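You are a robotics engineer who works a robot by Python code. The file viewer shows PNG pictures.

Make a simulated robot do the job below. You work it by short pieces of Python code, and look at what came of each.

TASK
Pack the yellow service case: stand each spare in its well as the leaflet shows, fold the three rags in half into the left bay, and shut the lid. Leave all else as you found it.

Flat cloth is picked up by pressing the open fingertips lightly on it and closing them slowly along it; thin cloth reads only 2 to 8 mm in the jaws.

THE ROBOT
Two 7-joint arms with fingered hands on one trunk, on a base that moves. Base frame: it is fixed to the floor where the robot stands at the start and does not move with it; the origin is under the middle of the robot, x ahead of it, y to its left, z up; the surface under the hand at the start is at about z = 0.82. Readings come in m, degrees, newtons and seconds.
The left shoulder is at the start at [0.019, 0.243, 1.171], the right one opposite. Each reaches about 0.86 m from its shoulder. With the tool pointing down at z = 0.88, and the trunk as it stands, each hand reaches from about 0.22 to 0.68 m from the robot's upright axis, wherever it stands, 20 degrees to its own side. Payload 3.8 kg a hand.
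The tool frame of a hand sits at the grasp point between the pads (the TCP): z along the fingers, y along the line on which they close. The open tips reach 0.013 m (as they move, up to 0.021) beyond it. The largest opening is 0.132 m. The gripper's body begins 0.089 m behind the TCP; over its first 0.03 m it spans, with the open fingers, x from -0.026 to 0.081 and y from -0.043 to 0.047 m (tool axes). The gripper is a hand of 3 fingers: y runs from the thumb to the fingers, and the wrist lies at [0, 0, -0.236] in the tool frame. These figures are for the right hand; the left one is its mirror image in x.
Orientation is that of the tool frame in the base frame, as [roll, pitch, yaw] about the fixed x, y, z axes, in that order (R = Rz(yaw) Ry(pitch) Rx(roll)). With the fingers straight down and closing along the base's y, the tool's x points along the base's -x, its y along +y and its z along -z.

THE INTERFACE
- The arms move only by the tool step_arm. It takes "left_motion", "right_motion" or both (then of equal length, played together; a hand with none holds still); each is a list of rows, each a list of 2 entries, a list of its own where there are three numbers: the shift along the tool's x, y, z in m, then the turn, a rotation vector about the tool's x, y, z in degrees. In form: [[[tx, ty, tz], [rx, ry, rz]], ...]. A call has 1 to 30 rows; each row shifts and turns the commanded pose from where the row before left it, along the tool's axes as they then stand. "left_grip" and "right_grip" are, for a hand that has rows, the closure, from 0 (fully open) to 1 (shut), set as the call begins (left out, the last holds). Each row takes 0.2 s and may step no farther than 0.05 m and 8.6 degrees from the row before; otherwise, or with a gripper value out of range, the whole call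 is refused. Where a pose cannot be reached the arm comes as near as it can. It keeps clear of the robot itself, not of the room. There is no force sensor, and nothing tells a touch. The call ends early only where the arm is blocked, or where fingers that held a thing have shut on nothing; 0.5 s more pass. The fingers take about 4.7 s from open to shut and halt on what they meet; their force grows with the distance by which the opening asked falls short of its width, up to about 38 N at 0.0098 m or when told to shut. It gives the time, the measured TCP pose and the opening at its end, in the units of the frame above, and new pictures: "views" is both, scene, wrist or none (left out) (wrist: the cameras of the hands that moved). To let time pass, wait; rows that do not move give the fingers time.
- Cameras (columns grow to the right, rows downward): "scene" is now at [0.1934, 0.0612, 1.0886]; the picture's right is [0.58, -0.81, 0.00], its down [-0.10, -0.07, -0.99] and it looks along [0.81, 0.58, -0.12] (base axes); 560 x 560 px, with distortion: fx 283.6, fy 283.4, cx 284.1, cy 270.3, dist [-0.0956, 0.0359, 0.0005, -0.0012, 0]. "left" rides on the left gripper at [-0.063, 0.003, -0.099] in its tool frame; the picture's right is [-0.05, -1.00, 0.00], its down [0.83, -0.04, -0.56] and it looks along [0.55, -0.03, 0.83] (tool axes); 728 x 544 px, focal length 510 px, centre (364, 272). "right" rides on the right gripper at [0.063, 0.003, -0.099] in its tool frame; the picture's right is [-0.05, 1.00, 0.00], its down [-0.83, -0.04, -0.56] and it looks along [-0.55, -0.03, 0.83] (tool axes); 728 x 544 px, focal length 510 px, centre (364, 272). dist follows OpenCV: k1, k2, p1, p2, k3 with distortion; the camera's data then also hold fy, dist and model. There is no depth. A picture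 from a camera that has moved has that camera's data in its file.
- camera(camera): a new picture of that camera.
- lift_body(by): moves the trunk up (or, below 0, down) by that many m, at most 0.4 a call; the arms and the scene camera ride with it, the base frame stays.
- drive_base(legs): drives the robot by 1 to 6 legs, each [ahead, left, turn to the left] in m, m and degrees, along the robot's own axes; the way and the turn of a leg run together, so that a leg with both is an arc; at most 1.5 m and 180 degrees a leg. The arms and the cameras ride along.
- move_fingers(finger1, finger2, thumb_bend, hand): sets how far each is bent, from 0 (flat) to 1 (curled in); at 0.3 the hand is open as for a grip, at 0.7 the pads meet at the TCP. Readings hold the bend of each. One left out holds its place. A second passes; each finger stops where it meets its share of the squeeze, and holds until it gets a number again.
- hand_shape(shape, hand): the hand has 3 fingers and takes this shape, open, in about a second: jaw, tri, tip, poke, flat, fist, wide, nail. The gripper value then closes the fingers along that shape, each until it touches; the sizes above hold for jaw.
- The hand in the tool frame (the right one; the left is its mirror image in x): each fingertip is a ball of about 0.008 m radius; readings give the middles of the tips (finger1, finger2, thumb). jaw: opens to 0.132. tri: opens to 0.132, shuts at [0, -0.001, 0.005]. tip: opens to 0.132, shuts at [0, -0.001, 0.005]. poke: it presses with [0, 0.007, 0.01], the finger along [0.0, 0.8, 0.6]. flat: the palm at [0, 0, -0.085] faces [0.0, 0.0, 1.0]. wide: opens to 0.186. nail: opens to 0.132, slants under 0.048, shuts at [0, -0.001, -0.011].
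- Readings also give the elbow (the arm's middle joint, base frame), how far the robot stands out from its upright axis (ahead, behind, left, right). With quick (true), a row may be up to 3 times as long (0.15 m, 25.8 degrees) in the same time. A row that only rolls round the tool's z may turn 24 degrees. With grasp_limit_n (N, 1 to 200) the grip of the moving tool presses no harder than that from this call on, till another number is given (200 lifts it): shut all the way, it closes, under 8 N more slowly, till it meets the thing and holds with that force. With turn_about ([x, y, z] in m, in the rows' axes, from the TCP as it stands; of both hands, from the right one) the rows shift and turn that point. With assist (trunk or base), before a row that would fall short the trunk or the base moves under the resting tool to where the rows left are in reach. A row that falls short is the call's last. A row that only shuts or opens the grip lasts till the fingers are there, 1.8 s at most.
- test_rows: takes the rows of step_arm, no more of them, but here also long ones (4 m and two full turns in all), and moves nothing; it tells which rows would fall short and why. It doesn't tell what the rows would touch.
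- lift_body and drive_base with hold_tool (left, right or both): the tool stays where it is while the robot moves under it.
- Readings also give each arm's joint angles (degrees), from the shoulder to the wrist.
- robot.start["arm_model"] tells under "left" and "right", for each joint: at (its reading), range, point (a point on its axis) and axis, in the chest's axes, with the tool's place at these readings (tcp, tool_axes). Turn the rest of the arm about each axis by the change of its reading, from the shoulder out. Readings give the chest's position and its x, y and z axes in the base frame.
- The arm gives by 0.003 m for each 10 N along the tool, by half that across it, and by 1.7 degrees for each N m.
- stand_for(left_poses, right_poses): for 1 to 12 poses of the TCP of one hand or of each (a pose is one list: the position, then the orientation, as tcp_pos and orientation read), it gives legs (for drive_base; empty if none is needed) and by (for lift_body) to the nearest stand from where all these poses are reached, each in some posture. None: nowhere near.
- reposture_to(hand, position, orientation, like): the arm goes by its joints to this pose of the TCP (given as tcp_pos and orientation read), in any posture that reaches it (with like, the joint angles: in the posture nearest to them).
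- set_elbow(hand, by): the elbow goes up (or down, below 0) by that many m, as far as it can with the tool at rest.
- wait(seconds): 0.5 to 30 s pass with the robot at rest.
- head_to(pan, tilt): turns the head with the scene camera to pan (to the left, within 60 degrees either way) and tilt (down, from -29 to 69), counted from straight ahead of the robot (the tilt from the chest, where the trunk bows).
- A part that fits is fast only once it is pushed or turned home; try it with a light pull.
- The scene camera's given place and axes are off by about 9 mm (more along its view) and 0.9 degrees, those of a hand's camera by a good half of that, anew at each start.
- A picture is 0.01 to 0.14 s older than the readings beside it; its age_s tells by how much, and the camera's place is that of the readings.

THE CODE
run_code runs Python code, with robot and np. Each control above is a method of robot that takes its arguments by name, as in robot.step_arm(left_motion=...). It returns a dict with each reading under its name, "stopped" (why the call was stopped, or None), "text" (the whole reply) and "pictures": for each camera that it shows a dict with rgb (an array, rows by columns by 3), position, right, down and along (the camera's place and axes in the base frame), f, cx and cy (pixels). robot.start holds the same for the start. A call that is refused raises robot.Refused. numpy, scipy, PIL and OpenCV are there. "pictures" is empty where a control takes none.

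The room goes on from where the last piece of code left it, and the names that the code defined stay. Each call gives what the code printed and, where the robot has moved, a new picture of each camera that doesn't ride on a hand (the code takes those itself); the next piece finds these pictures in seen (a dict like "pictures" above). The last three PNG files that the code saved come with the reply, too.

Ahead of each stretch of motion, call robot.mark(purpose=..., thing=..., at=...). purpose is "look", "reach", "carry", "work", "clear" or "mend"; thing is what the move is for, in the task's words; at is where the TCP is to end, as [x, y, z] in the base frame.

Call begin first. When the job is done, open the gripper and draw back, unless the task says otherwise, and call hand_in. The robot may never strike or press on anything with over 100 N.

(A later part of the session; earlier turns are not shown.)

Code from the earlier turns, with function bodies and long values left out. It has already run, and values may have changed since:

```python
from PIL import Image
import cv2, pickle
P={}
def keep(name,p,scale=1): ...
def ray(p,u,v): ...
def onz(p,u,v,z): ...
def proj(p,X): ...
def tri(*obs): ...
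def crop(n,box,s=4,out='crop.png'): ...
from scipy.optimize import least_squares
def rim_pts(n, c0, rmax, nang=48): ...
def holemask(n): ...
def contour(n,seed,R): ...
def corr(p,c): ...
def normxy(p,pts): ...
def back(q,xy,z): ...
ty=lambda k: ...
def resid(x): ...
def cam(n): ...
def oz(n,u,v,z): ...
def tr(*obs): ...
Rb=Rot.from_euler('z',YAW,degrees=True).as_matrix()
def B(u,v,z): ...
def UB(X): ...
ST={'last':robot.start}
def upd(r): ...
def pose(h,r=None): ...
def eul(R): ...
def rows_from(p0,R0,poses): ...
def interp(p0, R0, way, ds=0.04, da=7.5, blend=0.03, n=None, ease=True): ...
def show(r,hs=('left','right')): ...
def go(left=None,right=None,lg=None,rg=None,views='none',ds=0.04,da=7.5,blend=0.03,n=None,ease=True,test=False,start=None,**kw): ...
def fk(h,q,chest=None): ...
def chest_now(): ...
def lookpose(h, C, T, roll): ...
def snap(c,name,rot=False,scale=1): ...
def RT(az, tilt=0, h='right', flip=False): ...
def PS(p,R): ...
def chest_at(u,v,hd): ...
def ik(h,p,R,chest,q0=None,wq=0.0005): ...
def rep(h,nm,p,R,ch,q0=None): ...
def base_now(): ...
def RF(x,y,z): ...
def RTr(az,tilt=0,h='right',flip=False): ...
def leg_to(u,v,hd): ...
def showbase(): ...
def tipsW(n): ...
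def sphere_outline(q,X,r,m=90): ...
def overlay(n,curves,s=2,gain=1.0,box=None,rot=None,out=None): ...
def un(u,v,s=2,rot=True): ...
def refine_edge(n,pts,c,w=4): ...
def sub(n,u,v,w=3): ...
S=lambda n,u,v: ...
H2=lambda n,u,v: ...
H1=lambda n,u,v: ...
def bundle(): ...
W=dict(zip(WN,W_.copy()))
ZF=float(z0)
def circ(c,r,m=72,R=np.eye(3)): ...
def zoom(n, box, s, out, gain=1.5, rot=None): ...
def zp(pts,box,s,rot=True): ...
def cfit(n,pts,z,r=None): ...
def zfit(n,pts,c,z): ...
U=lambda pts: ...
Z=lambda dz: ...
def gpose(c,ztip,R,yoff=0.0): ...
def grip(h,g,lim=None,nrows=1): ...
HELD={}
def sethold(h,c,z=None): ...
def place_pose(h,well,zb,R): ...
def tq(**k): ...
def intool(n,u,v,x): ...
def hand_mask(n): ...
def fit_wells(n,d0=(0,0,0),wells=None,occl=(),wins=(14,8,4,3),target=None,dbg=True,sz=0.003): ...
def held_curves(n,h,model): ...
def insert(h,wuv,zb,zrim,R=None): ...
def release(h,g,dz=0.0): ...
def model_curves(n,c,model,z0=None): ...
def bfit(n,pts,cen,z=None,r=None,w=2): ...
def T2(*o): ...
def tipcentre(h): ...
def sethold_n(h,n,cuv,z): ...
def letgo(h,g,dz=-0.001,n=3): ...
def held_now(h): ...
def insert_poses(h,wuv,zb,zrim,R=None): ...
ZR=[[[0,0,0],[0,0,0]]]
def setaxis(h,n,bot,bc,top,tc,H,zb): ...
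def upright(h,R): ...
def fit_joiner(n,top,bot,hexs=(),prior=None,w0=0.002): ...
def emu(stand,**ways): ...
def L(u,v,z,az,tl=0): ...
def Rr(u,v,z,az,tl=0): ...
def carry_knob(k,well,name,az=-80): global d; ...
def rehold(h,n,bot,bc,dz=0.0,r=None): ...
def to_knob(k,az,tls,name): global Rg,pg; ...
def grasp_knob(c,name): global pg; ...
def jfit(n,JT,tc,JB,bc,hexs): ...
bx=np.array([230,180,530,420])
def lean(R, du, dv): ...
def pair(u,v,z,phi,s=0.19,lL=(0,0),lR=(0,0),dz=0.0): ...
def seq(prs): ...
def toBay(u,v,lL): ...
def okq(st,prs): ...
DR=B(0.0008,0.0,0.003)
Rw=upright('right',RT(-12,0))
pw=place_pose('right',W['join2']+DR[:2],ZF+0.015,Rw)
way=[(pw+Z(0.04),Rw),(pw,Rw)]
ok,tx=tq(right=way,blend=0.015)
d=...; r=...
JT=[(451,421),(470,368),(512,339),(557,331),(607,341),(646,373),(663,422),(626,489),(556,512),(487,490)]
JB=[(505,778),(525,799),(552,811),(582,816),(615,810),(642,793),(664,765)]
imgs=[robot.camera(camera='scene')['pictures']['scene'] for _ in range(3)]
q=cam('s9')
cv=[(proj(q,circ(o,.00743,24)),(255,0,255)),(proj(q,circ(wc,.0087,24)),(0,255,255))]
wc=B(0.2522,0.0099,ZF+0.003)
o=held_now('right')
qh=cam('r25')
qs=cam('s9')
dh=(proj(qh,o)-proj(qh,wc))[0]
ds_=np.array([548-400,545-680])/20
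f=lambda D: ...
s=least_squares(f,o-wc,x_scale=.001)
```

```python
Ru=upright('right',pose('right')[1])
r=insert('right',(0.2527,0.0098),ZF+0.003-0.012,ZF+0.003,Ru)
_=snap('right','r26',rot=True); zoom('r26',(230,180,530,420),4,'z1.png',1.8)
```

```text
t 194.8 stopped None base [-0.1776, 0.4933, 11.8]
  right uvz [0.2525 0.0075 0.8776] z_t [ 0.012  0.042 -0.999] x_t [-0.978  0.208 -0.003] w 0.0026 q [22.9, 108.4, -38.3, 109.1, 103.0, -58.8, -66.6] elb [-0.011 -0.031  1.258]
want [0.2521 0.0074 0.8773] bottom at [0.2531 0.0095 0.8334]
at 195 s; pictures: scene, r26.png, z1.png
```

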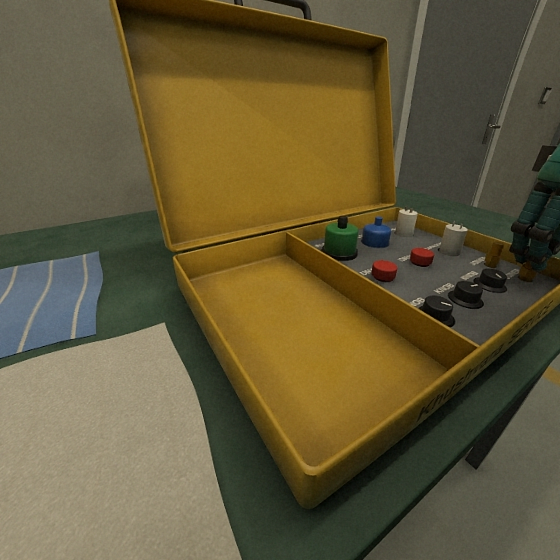

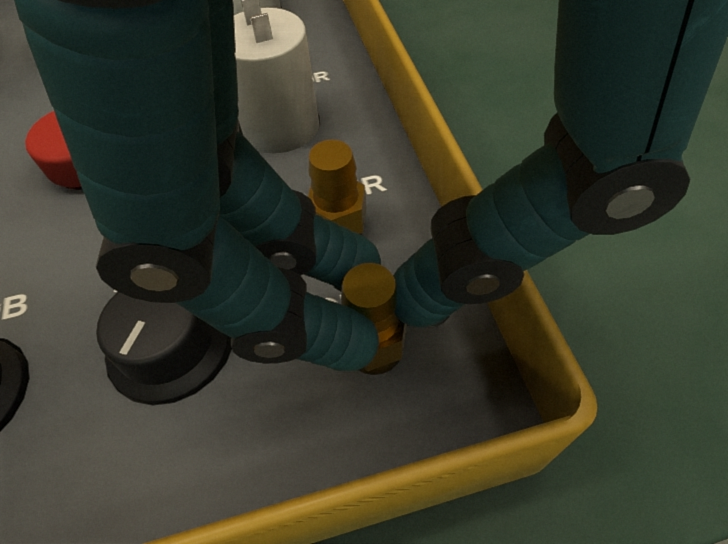

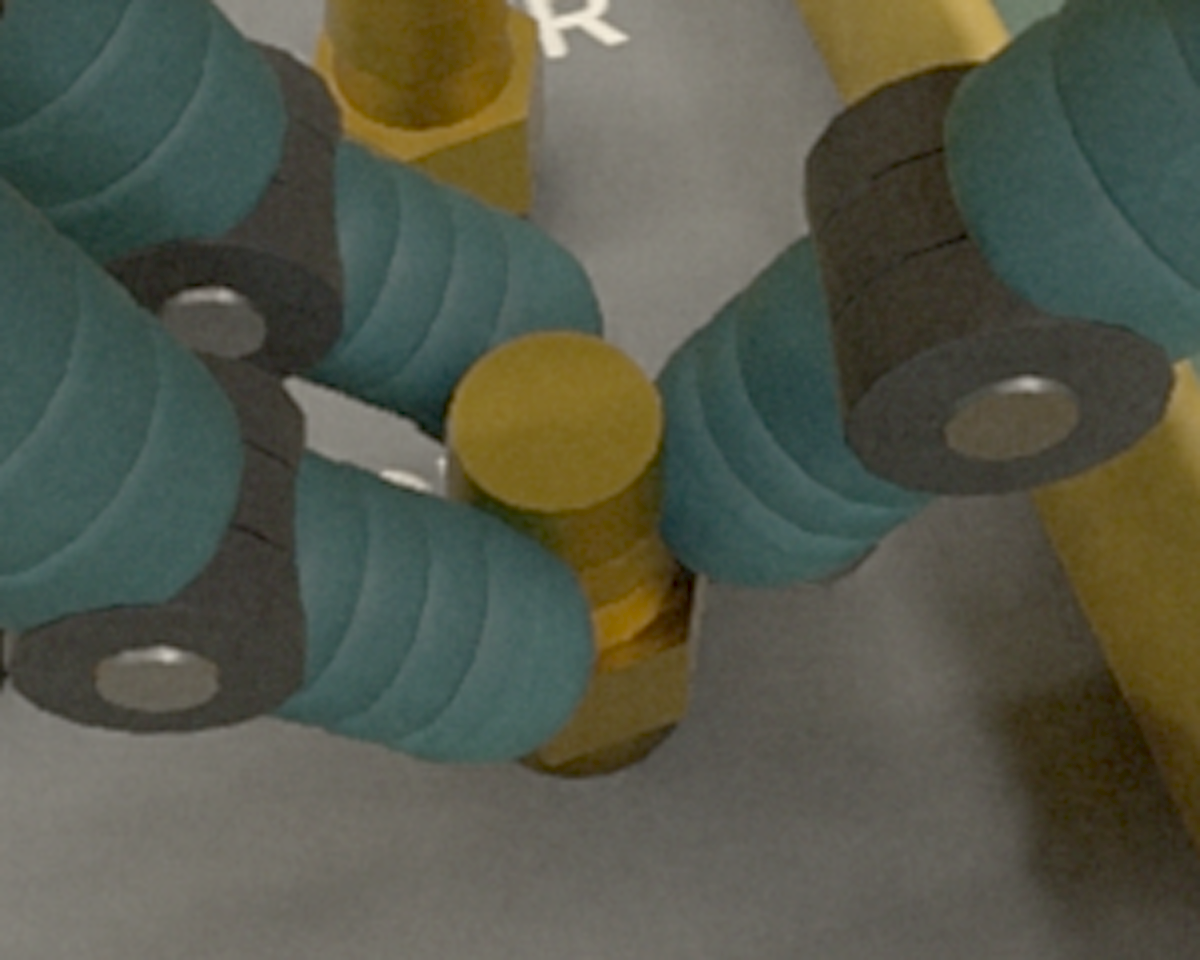

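```python
robot.mark(purpose='clear',thing='joiner',at=(pose('right')[0]+Z(0.06)).tolist())
letgo('right',0.82,dz=-0.001,n=4)
_=snap('right','r27',rot=True)
robot.mark(purpose='look',thing='rags',at=pose('right')[0].tolist())
r=upd(robot.head_to(pan=28,tilt=45)); keep('s10',r['pictures']['scene'],2)
_=snap('left','l30',rot=True)
```

```text
open 0.0231 None
at 198 s; pictures: scene, r27.png, s10.png, l30.png
```

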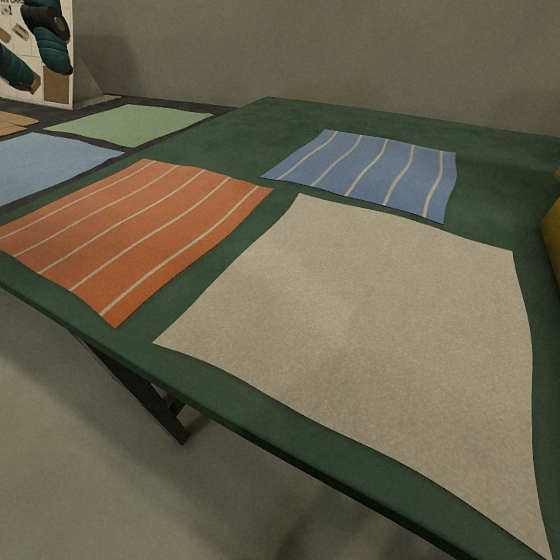

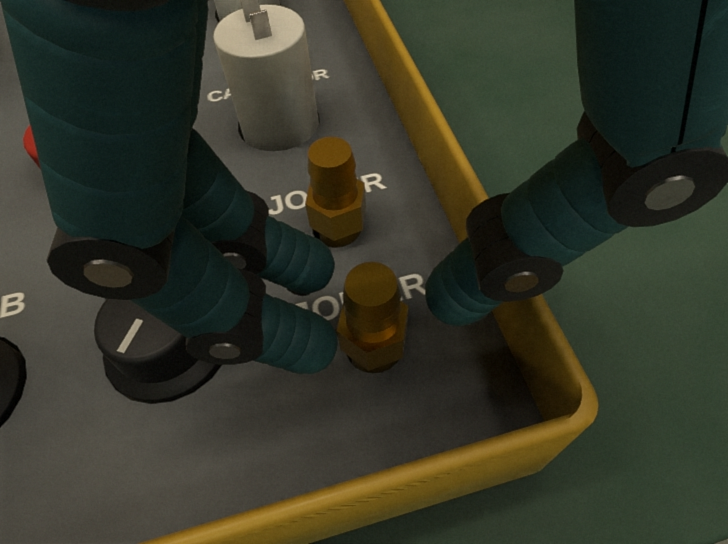

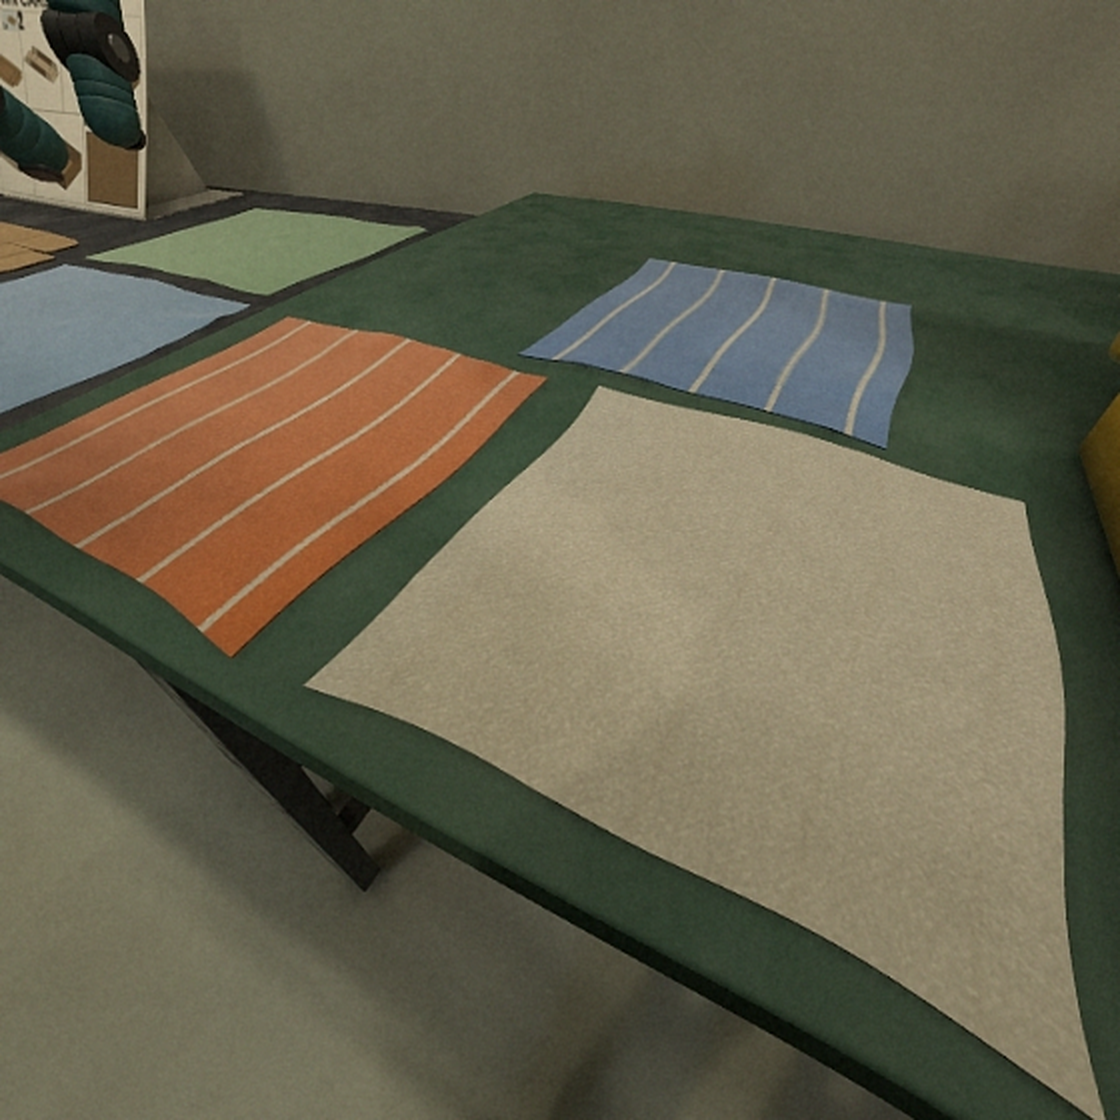

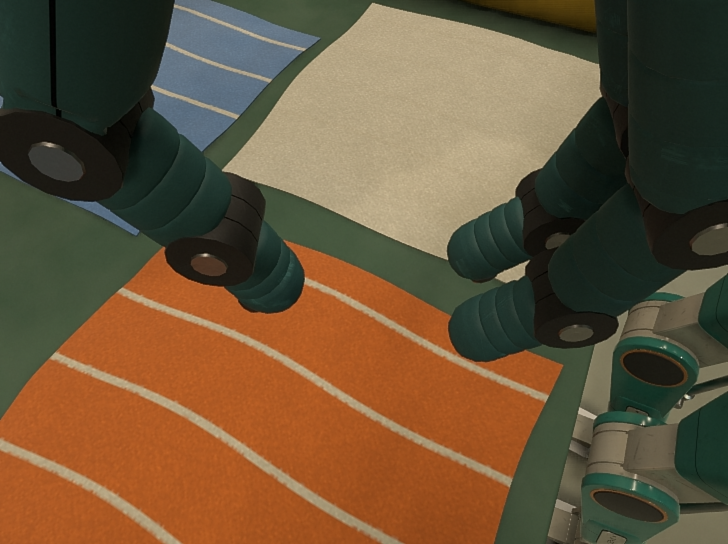

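```python
def plan(n,ur,vr,z,res=0.0007,out='plan.png',marks=(),gain=1.3,step=0.05):
    us=np.arange(ur[1],ur[0],-res); vs=np.arange(vr[1],vr[0],-res); VV,UU=np.meshgrid(vs,us)
    X=(Rb@np.stack([UU.ravel(),VV.ravel(),np.full(UU.size,z)])).T; q=cam(n)
    px=proj(q,X).reshape(UU.shape+(2,)).astype(np.float32); dep=((X-q['position'])@q['along']).reshape(UU.shape); px[dep<0.02]=-9
    im=cv2.remap(P[n]['rgb'],px[...,0],px[...,1],cv2.INTER_CUBIC); im=(255*(im/255.)**(1/gain)).astype(np.uint8)
    f=lambda u,v:(int((vr[1]-v)/res),int((ur[1]-u)/res))
    for u in np.arange(np.ceil(ur[0]/step)*step,ur[1],step):
        for v in np.arange(np.ceil(vr[0]/step)*step,vr[1],step): cv2.drawMarker(im,f(u,v),(255,255,255),cv2.MARKER_CROSS,7,1)
        cv2.putText(im,f'{u:.2f}',(2,f(u,0)[1]),0,0.45,(255,255,0),1)
    for v in np.arange(np.ceil(vr[0]/step)*step,vr[1],step): cv2.putText(im,f'{v:.2f}',(f(0,v)[0]-15,12),0,0.45,(255,255,0),1)
    for u,v in marks: cv2.circle(im,f(u,v),5,(255,0,255),2)
    Image.fromarray(im).save(out); return im
im=plan('s10',(0.15,0.76),(0.40,1.05),0.822)
for nm,pts in dict(white=[(599,386),(1025,502),(305,685),(1105,1119)],orange=[(288,317),(546,378),(231,657)],blue=[(651,258),(911,305),(519,354),(887,448)]).items():
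    print(nm,[UB(oz('s10',*un(*a,2,False),0.822))[:2].round(3) for a in pts])
```

```text
white [array([0.448, 0.698]), array([0.443, 0.448]), array([0.195, 0.704]), array([0.192, 0.454])]
orange [array([0.446, 0.981]), array([0.443, 0.734]), array([0.19 , 0.739])]
blue [array([0.719, 0.761]), array([0.716, 0.513]), array([0.466, 0.769]), array([0.461, 0.52 ])]
at 198 s; pictures: plan.png
```

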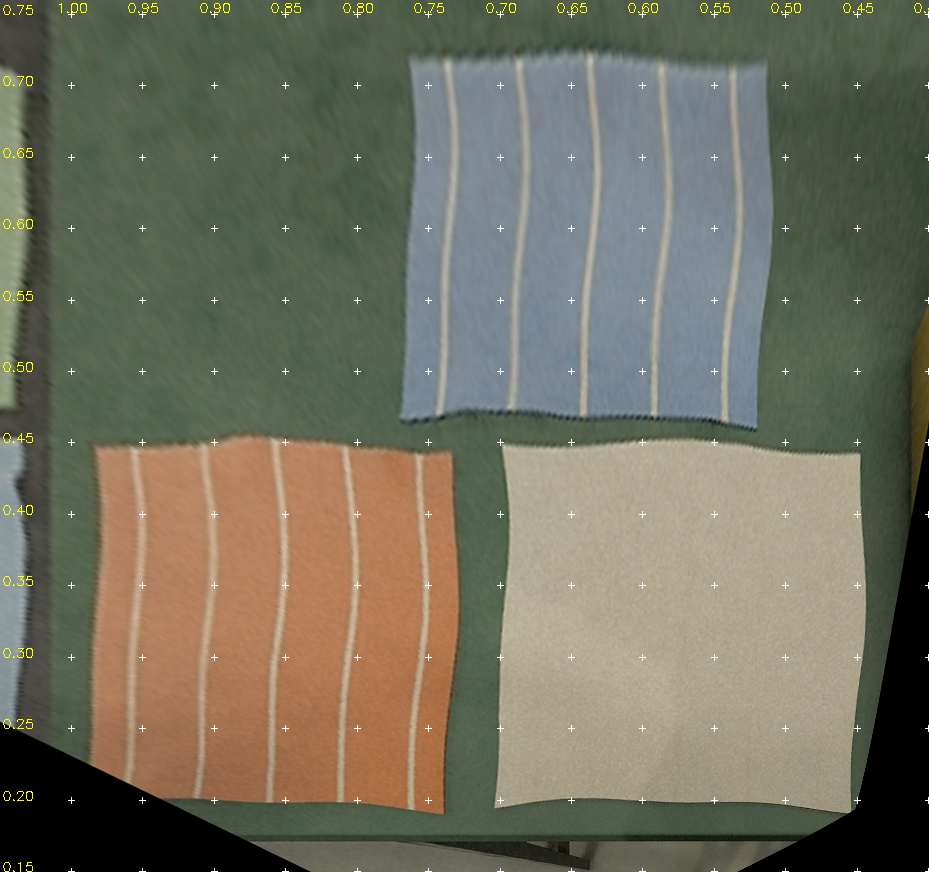

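```python
def sync(wl,wr,ds=0.04,blend=0.025):
    return dict(left=wl,right=wr,ds=ds,blend=blend)
RLp=RT(-90,0,'left'); RRp=RT(90,0,'right')
pL=B(0.323,0.668,0.850); pR=B(0.321,0.478,0.853)
p,R=pose('right')
wayR=[(p+Z(0.06),R),(B(0.30,0.25,0.945),RT(50,0)),(pR+B(0,-0.01,0.07),RRp),(pR,RRp)]
wayL=[(pL+B(0,0.02,0.06),RLp),(pL,RLp)]
ok,tx=tq(**sync(wayL,wayR)); print(tx)
if ok:
    robot.mark(purpose='reach',thing='white rag',at=B(0.321,0.478,0.837).tolist())
    n1=interp(*pose('right'),wayR,0.04,blend=0.025); m=len(n1); n2=interp(*pose('left'),wayL,0.04,blend=0.025,n=m)
    rl=rows_from(*pose('left'),n2); rr=rows_from(*pose('right'),n1)
    r=upd(robot.step_arm(left_motion=rl[:3],right_motion=rr[:3]))
    r=upd(robot.step_arm(left_motion=rl[3:],right_motion=rr[3:],left_grip=0.62,right_grip=0.62)); show(r)
    _=snap('left','l31',rot=True); _=snap('right','r28',rot=True)
    print(r['left_fingertips'],r['right_fingertips'])
```

```text
every row is in reach
t 202.1 stopped None base [-0.1776, 0.4934, 11.8]
  left uvz [0.3232 0.6683 0.8499] z_t [-0.002 -0.    -1.   ] x_t [ 0.002 -1.     0.   ] w 0.0504 q [64.7, 55.7, -61.1, 120.6, -106.9, 91.0, 77.8] elb [0.232 0.953 1.09 ]
  right uvz [0.3211 0.4788 0.8543] z_t [-0.002  0.    -1.   ] x_t [-0.002 -1.     0.   ] w 0.0491 q [74.9, 34.0, -66.8, 108.4, 72.0, -94.3, -95.7] elb [0.263 0.185 1.078]
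[[-0.0126, 0.0333, 0.0051], [0.0117, 0.0326, 0.0047], [0.0, -0.0337, 0.0038]] [[0.0127, 0.0326, 0.0064], [-0.0115, 0.0333, 0.0055], [-0.0001, -0.0334, 0.0045]]
at 202 s; pictures: scene, l31.png, r28.png
```

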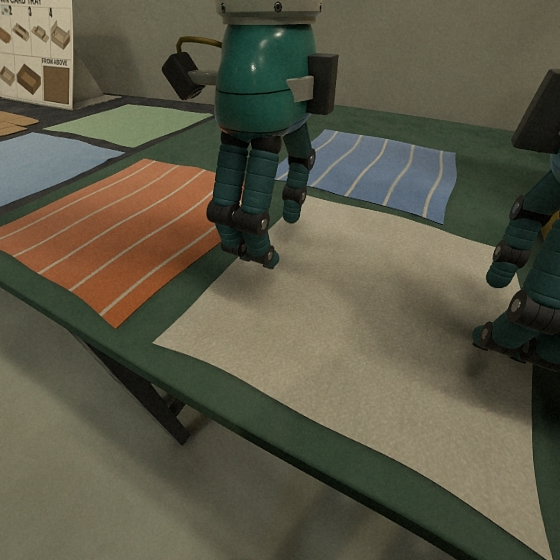

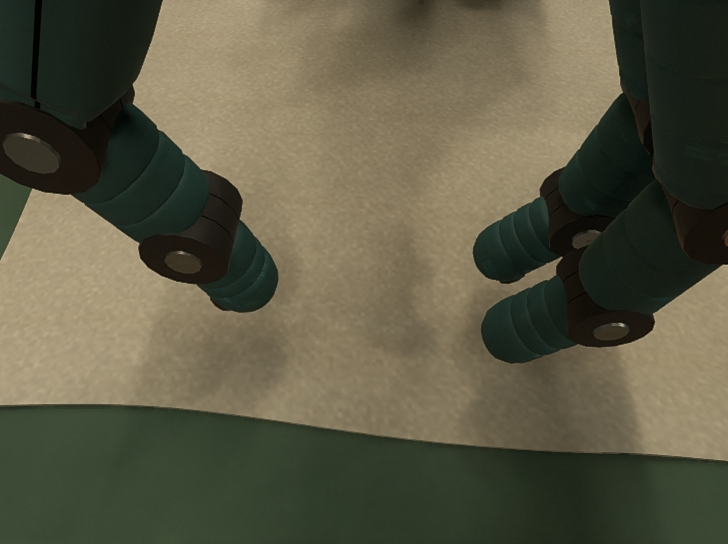

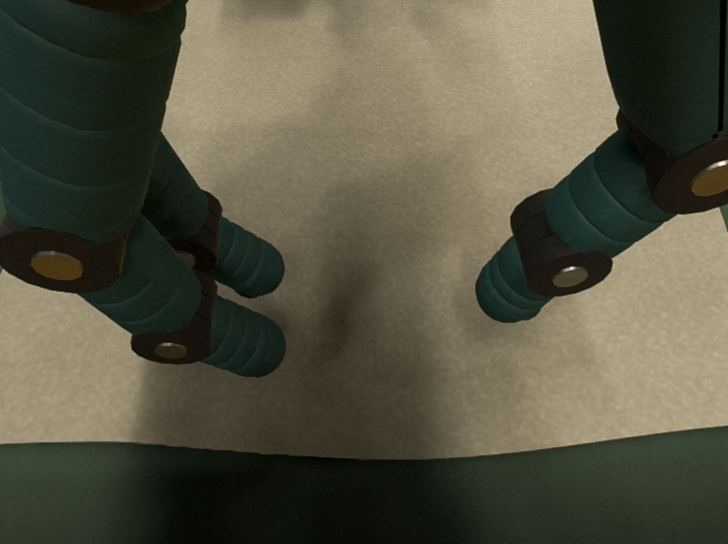

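```python
def down2(zl,zr,n=4):
    a={}
    for h,z in (('left',zl),('right',zr)):
        p,R=pose(h); a[h+'_motion']=rows_from(p,R,[(p+Z((z-p[2])*t),R) for t in np.sin(np.linspace(0,np.pi/2,n+1)[1:])])
    r=upd(robot.step_arm(**a)); show(r); print('lag',pose('left')[0][2]-zl,pose('right')[0][2]-zr); print(r['left_fingertips'],r['right_fingertips']); return r
r=down2(0.8325,0.837)
_=snap('left','l32',rot=True); _=snap('right','r29',rot=True)
```

```text
t 203.3 stopped None base [-0.1776, 0.4933, 11.8]
  left uvz [0.3232 0.6675 0.8334] z_t [-0.002 -0.002 -1.   ] x_t [ 0.002 -1.     0.002] w 0.0504 q [63.3, 54.9, -62.3, 119.4, -109.0, 89.6, 77.2] elb [0.231 0.951 1.081]
  right uvz [0.3197 0.4784 0.8372] z_t [-0.002  0.    -1.   ] x_t [-0.003 -1.     0.   ] w 0.0491 q [73.5, 33.6, -68.1, 107.6, 70.2, -92.8, -96.1] elb [0.26  0.185 1.069]
lag 0.0009000000000000119 0.000200000000000089
[[-0.0126, 0.0333, 0.0051], [0.0117, 0.0326, 0.0047], [0.0, -0.0337, 0.0038]] [[0.0118, 0.0329, 0.0054], [-0.0115, 0.0333, 0.0055], [-0.0001, -0.0334, 0.0045]]
at 203 s; pictures: scene, l32.png, r29.png
```

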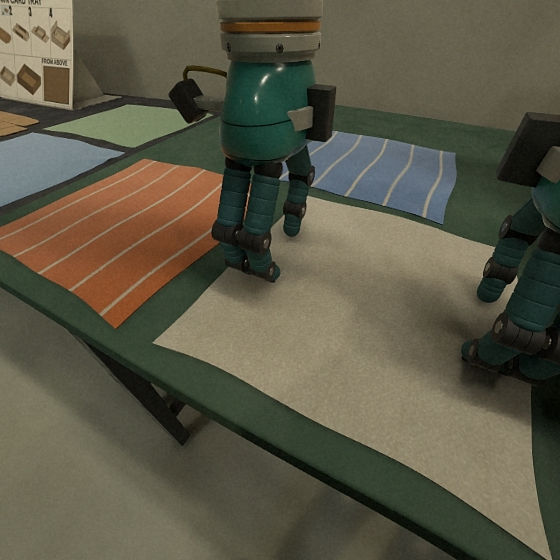

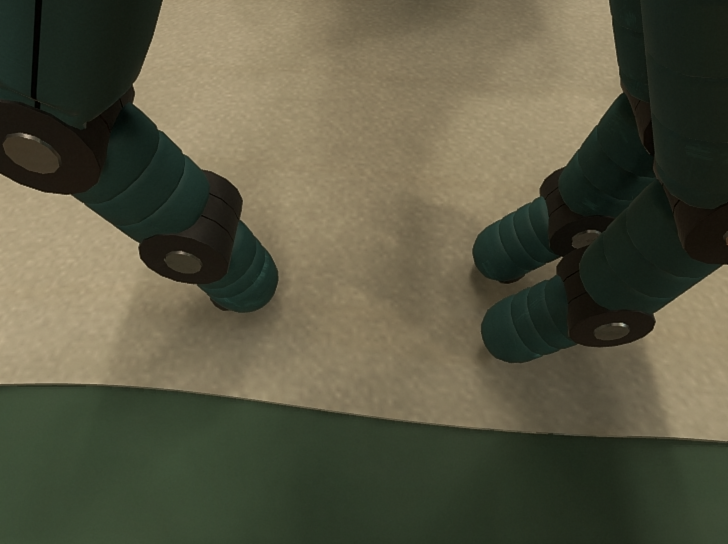

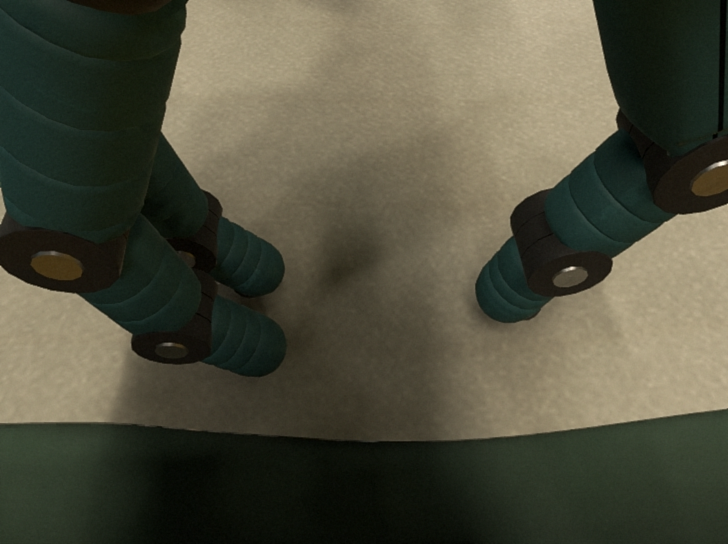

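```python
a={}
for h in ('left','right'):
    p,R=pose(h); a[h+'_motion']=rows_from(p,R,[(p+Z(-0.0025),R)])
z0s=[pose(h)[0][2] for h in ('left','right')]
r=upd(robot.step_arm(**a)); show(r); print([pose(h)[0][2]-z for h,z in zip(('left','right'),z0s)]); print(r['left_fingertips'],r['right_fingertips'])
_=snap('left','l33',rot=True); _=snap('right','r30',rot=True)
def flow(a,b,box):
    A=cv2.cvtColor(P[a]['rgb'][::-1,::-1].copy(),cv2.COLOR_RGB2GRAY).astype(np.float32); Bm=cv2.cvtColor(P[b]['rgb'][::-1,::-1].copy(),cv2.COLOR_RGB2GRAY).astype(np.float32)
    A=A-cv2.GaussianBlur(A,(0,0),4); Bm=Bm-cv2.GaussianBlur(Bm,(0,0),4); x0,y0,x1,y1=box
    return np.round(cv2.phaseCorrelate(A[y0:y1,x0:x1].copy(),Bm[y0:y1,x0:x1].copy())[0],1)
print(flow('l32','l33',(280,60,470,200)),flow('r29','r30',(280,60,470,200)))
```

```text
t 204.0 stopped None base [-0.1776, 0.4933, 11.8]
  left uvz [0.3227 0.6675 0.8331] z_t [-0.007 -0.002 -1.   ] x_t [ 0.002 -1.     0.002] w 0.0499 q [63.3, 54.8, -62.3, 119.2, -108.8, 89.6, 77.0] elb [0.231 0.951 1.081]
  right uvz [0.3199 0.4787 0.8367] z_t [-0.003  0.    -1.   ] x_t [-0.003 -1.     0.   ] w 0.0497 q [73.4, 33.5, -68.1, 107.4, 70.2, -92.7, -96.3] elb [0.26  0.186 1.069]
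[np.float64(-0.000300000000000078), np.float64(-0.000500000000000056)]
[[-0.0117, 0.0326, 0.0056], [0.0115, 0.0324, 0.0055], [0.0, -0.0337, 0.0038]] [[0.012, 0.033, 0.0051], [-0.0115, 0.0333, 0.0055], [-0.0001, -0.0334, 0.0045]]
[-1.8 -0.7] [-0.  -1.3]
at 204 s; pictures: scene, l33.png, r30.png
```

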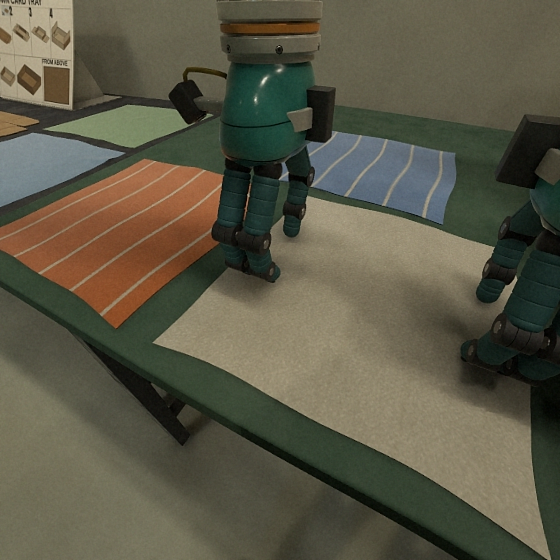

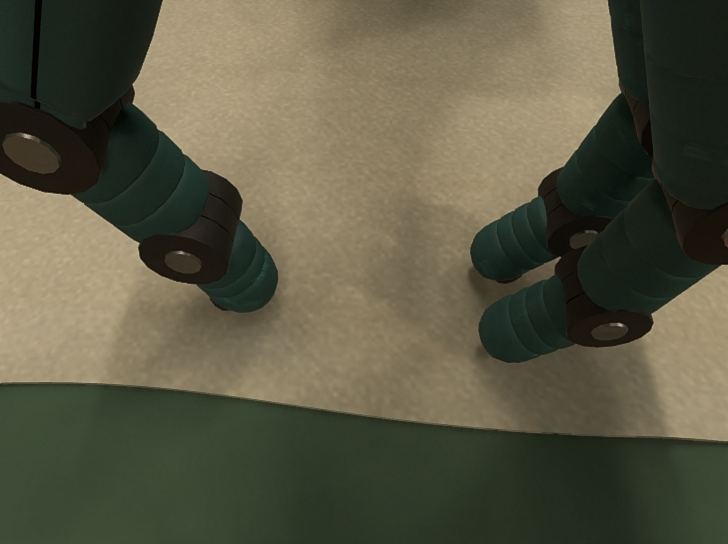

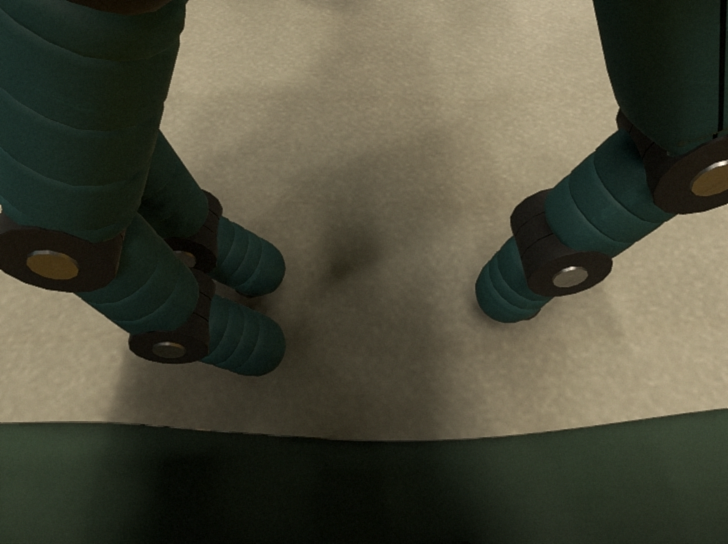

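```python
robot.mark(purpose='work',thing='white rag',at=pose('right')[0].tolist())
r=upd(robot.step_arm(left_motion=ZR*10,right_motion=ZR*10,left_grip=1.0,right_grip=1.0,grasp_limit_n=25)); show(r); print(r['left_fingertips'],r['right_fingertips'])
_=snap('left','l34',rot=True); _=snap('right','r31',rot=True)
```

```text
t 208.3 stopped None base [-0.1776, 0.4933, 11.8]
  left uvz [0.3226 0.6669 0.8315] z_t [-0.002 -0.002 -1.   ] x_t [ 0.002 -1.     0.002] w 0.0013 q [63.1, 54.8, -62.4, 119.4, -109.4, 89.5, 77.3] elb [0.23  0.952 1.08 ]
  right uvz [0.3211 0.4788 0.8369] z_t [ 0.003  0.005 -1.   ] x_t [-0.    -1.    -0.005] w 0.0036 q [73.4, 33.7, -68.0, 107.6, 69.9, -92.5, -96.4] elb [0.26  0.185 1.069]
[[-0.0122, 0.0134, 0.003], [0.0114, 0.0107, 0.0027], [0.0003, 0.0082, -0.0009]] [[0.0119, 0.0166, 0.0042], [-0.012, 0.0171, 0.0046], [-0.0002, 0.0084, -0.0014]]
at 208 s; pictures: scene, l34.png, r31.png
```

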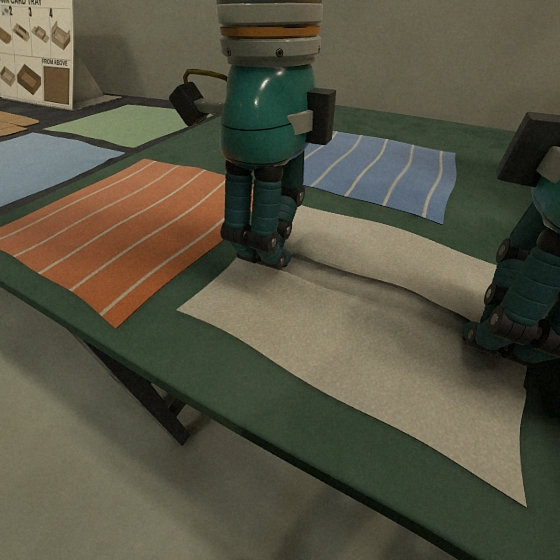

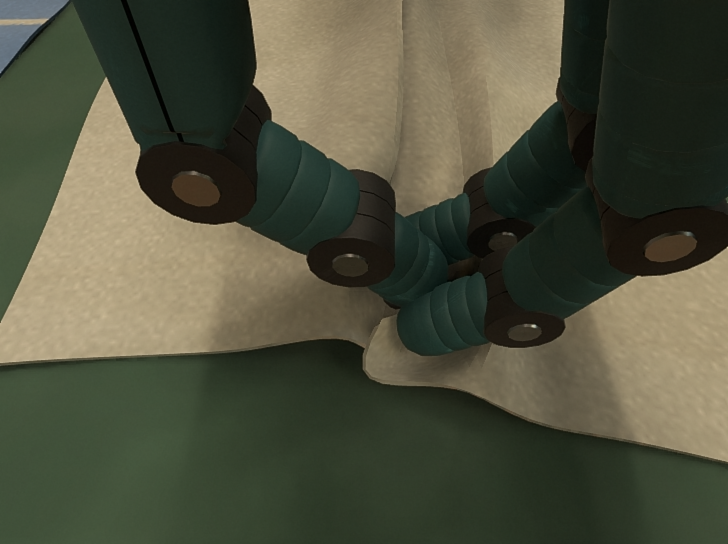

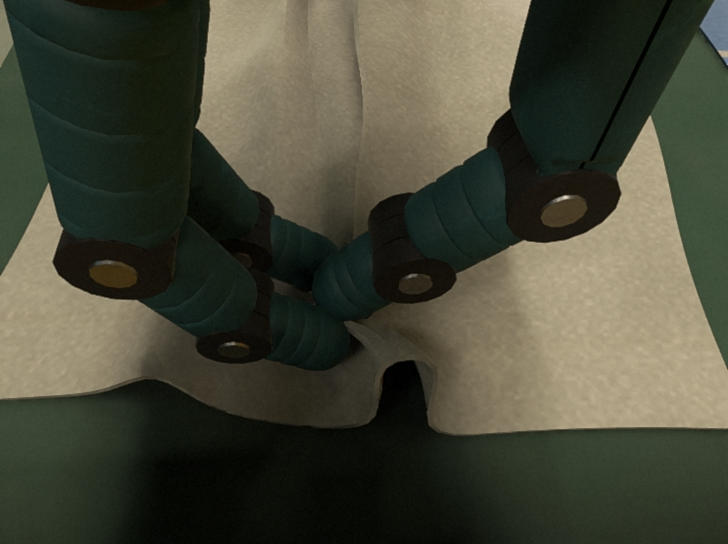

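```python
a={}
for h in ('left','right'):
    p,R=pose(h); a[h+'_motion']=rows_from(p,R,[(p+Z(z),R) for z in (0.005,0.012,0.022,0.035)])
r=upd(robot.step_arm(**a)); show(r); print(r['left_fingertips'],r['right_fingertips'])
_=snap('left','l35',rot=True); _=snap('right','r32',rot=True)
P['s11']=robot.camera(camera='scene')['pictures']['scene']; zoom('s11',(150,130,560,460),3,'z1.png',1.4)
```

```text
t 209.6 stopped None base [-0.1776, 0.4933, 11.8]
  left uvz [0.3222 0.6681 0.8655] z_t [-0. -0. -1.] x_t [ 0.002 -1.     0.   ] w 0.001 q [65.8, 56.4, -59.7, 121.7, -105.0, 92.4, 78.4] elb [0.234 0.954 1.097]
  right uvz [0.3205 0.4787 0.87  ] z_t [ 0.002  0.003 -1.   ] x_t [-0.    -1.    -0.003] w 0.0021 q [76.1, 34.5, -65.5, 109.7, 73.6, -95.4, -95.0] elb [0.266 0.185 1.085]
[[-0.0119, 0.0082, 0.0022], [0.0122, 0.0082, 0.0016], [-0.0006, 0.0086, -0.0036]] [[0.0115, 0.0148, 0.0041], [-0.0122, 0.013, 0.0031], [-0.0005, 0.0104, -0.0021]]
at 210 s; pictures: scene, l35.png, r32.png, z1.png
```

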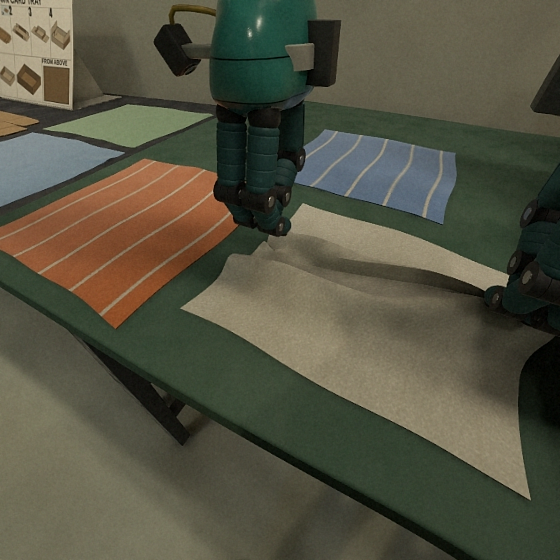

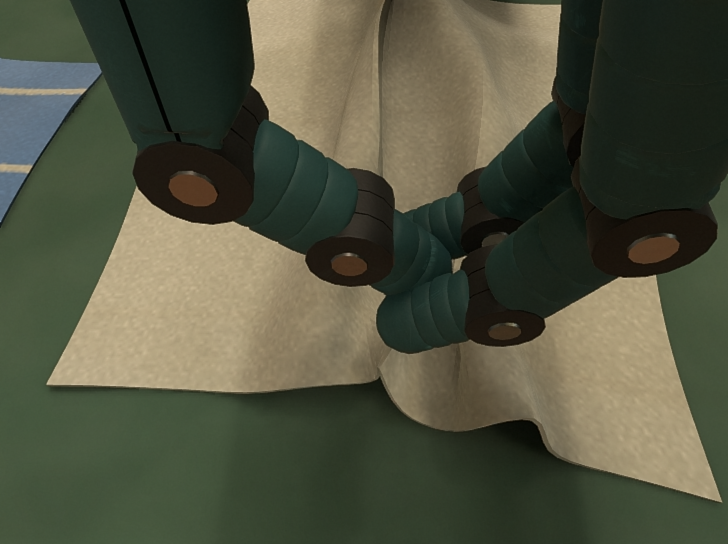

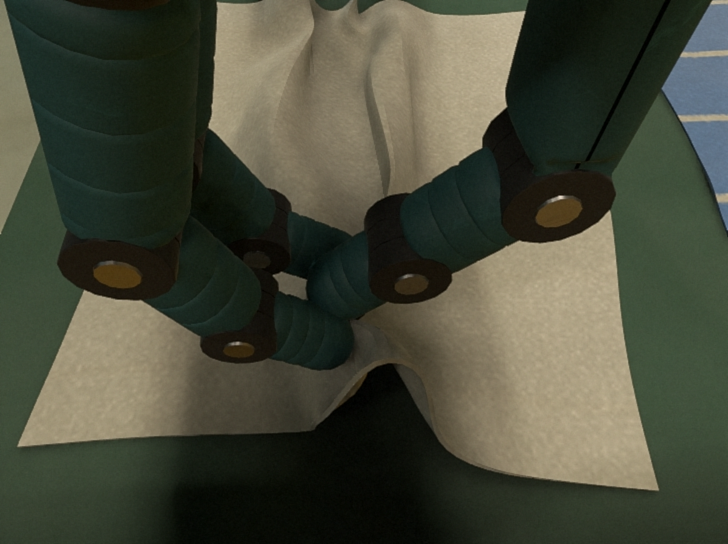

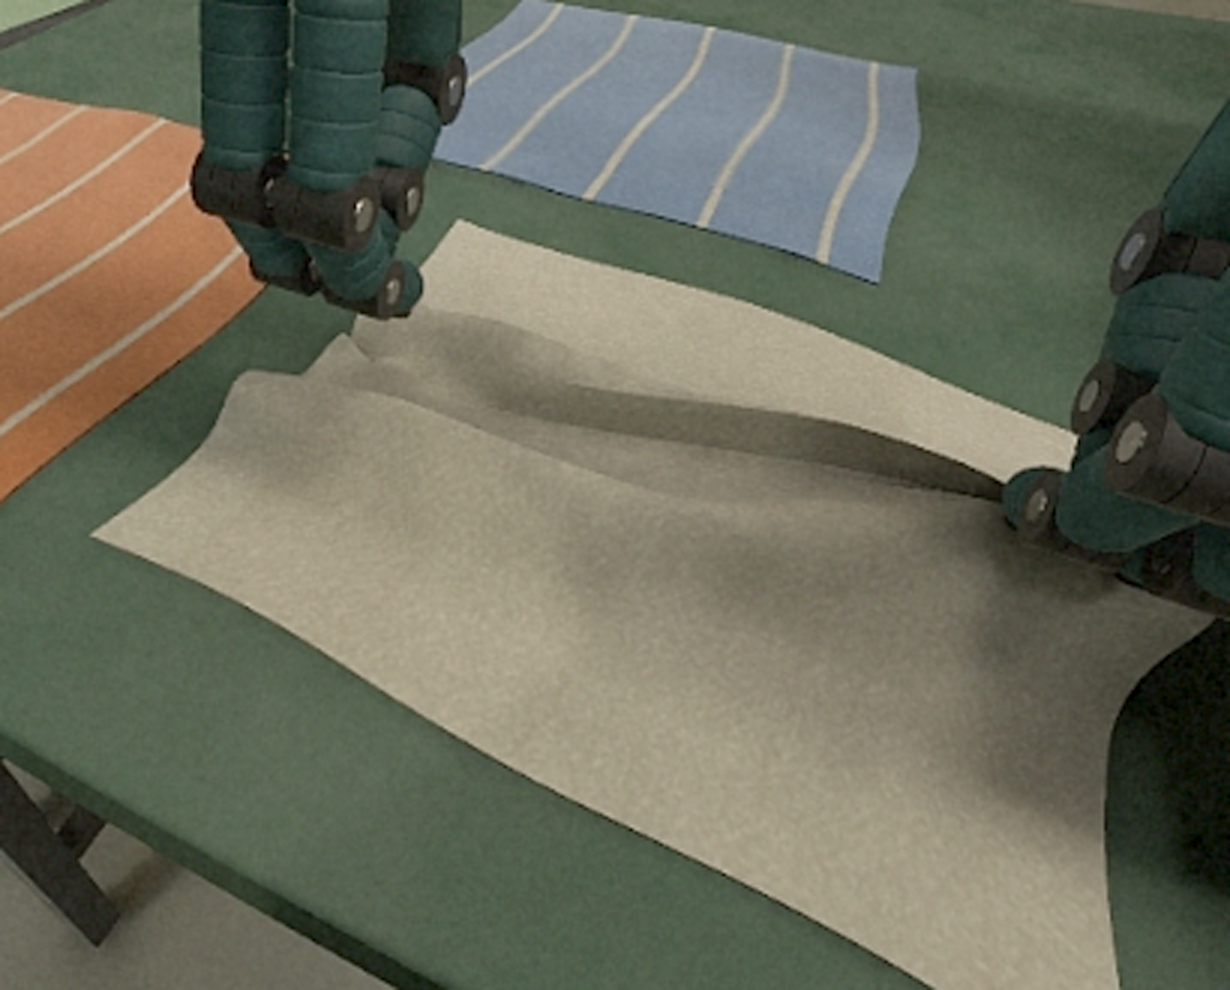

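```python
robot.mark(purpose='mend',thing='white rag',at=B(0.322,0.668,0.834).tolist())
r=upd(robot.hand_shape(shape='tip',hand='left')); print(r['text'][:1500])
_=snap('left','l36',rot=True)
```

```text
time_s: 210.5
left_tcp_pos: [0.1499, 0.7264, 0.8653]
left_orientation: [180.0, 0.0, -75.8]
left_grip_width: 0.1321
left_shape: tip
left_bend: [0.32, 0.33, 0.32]
left_fingertips: [[-0.0122, 0.0703, 0.0073], [0.0121, 0.0675, 0.0064], [-0.0002, -0.0732, 0.0048]]
left_joint angles: [65.8, 56.3, -59.8, 121.6, -105.0, 92.4, 78.4]
left_elbow: [-0.005, 0.982, 1.097]
right_tcp_pos: [0.1943, 0.5425, 0.8698]
right_orientation: [-179.9, 0.2, -75.9]
right_grip_width: 0.0021
right_shape: jaw
right_bend: [0.66, 0.69, 0.77]
right_fingertips: [[0.0115, 0.0148, 0.0041], [-0.0122, 0.013, 0.0031], [-0.0005, 0.0104, -0.0021]]
right_joint angles: [76.1, 34.5, -65.5, 109.6, 73.6, -95.4, -95.0]
right_elbow: [0.2131, 0.2439, 1.085]
trunk travel left (down, up): [-0.469, 0.012]
robot x, y, heading: [-0.1776, 0.4933, 11.8]
stands out: [0.46, 0.28, 0.51, 0.38]
chest position: [-0.1859, 0.4914, 1.1737]
chest axes: [[0.9623, 0.2032, -0.1806], [-0.2066, 0.9784, 0.0], [0.1767, 0.0373, 0.9836]]
head pan, tilt: [28.0, 45.0]
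at 210 s; pictures: scene, l36.png
```

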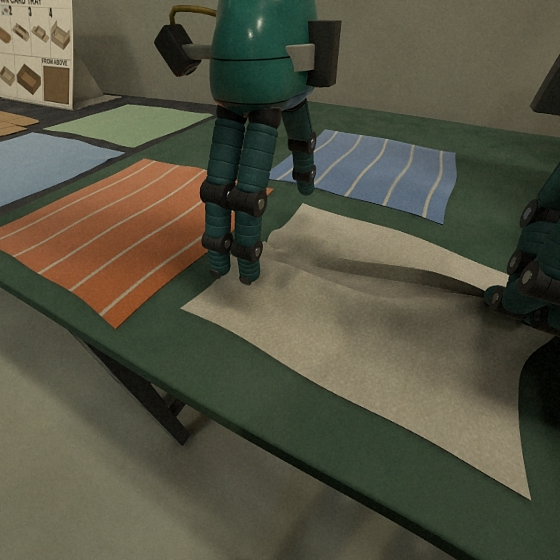

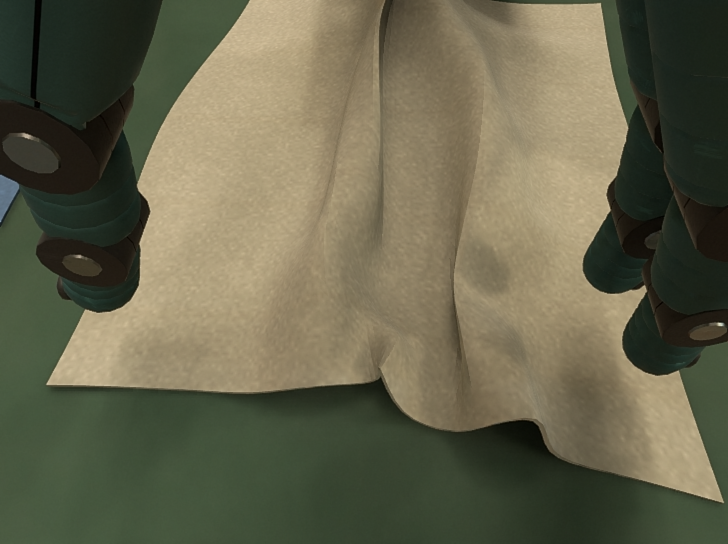

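```python
for nm,(u,v),z in [('far corner',(47,385),.822),('',(250,393),.822),('',(340,383),.826),('crease',(381,372),.836),('',(400,410),.826),('valley',(450,431),.822),('',(500,422),.828),('ridge',(538,420),.835),('',(555,457),.823),('near corner',(723,503),.822)]:
    print(nm,UB(oz('l36',*un(u,v,1),z)))
for nm,(u,v),z in [('near corner',(18,446),.826),('',(315,429),.83),('apex',(385,362),.857),('',(450,456),.828),('far corner',(658,490),.826)]:
    print(nm,UB(oz('r32',*un(u,v,1),z)))
im=plan('l36',(0.19,0.46),(0.45,0.73),0.824,res=0.0003,step=0.02,gain=1.2)
```

```text
far corner [0.4224 0.6828 0.822 ]
 [0.3607 0.6831 0.822 ]
 [0.3337 0.6805 0.826 ]
crease [0.3219 0.6809 0.836 ]
 [0.3161 0.688  0.826 ]
valley [0.3015 0.6923 0.822 ]
 [0.2885 0.6911 0.828 ]
ridge [0.2802 0.6925 0.835 ]
 [0.2731 0.6987 0.823 ]
near corner [0.2303 0.7087 0.822 ]
near corner [0.2119 0.4578 0.826 ]
 [0.3005 0.4565 0.83  ]
apex [0.321  0.4647 0.857 ]
 [0.3394 0.447  0.828 ]
far corner [0.3972 0.4349 0.826 ]
at 210 s; pictures: plan.png
```

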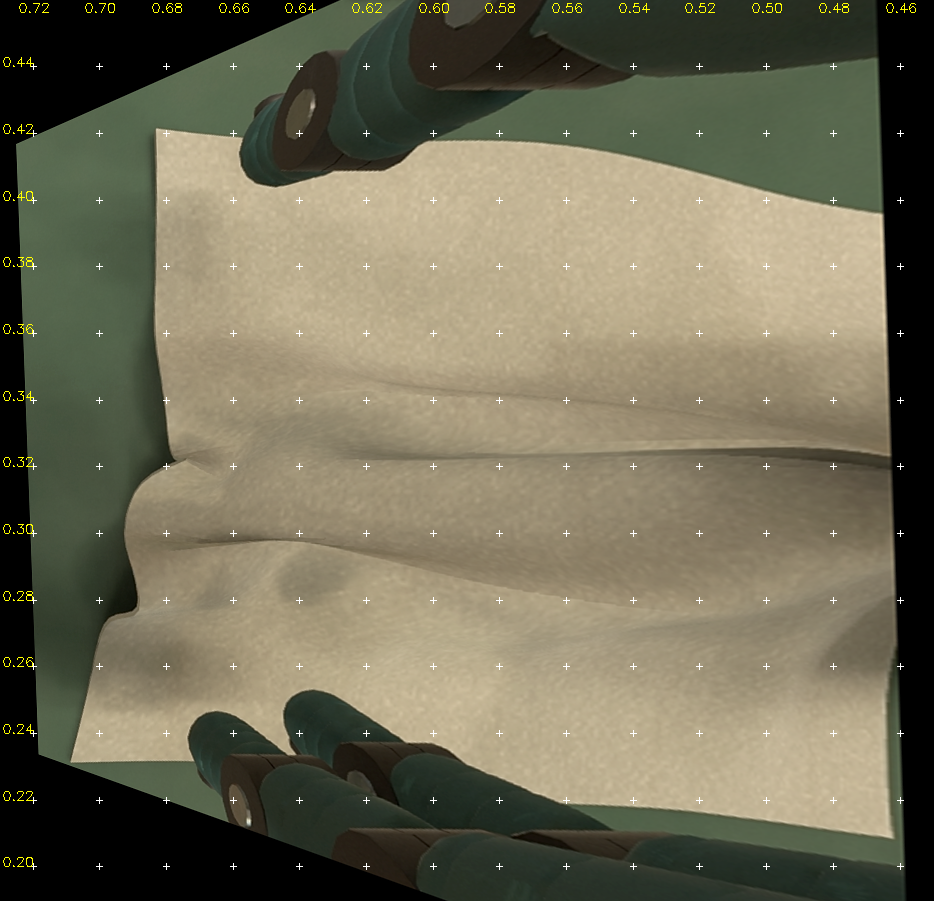

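```python
snap('left','l37'); snap('right','r33')
print(ST['last'].keys())
```

```text
dict_keys(['stopped', 'text', 'time_s', 'left_tcp_pos', 'left_orientation', 'left_grip_width', 'left_shape', 'left_bend', 'left_fingertips', 'left_joint angles', 'left_elbow', 'right_tcp_pos', 'right_orientation', 'right_grip_width', 'right_shape', 'right_bend', 'right_fingertips', 'right_joint angles', 'right_elbow', 'trunk travel left (down, up)', 'robot x, y, heading', 'stands out', 'chest position', 'chest axes', 'head pan, tilt', 'pictures'])
at 210 s; pictures: l37.png, r33.png
```

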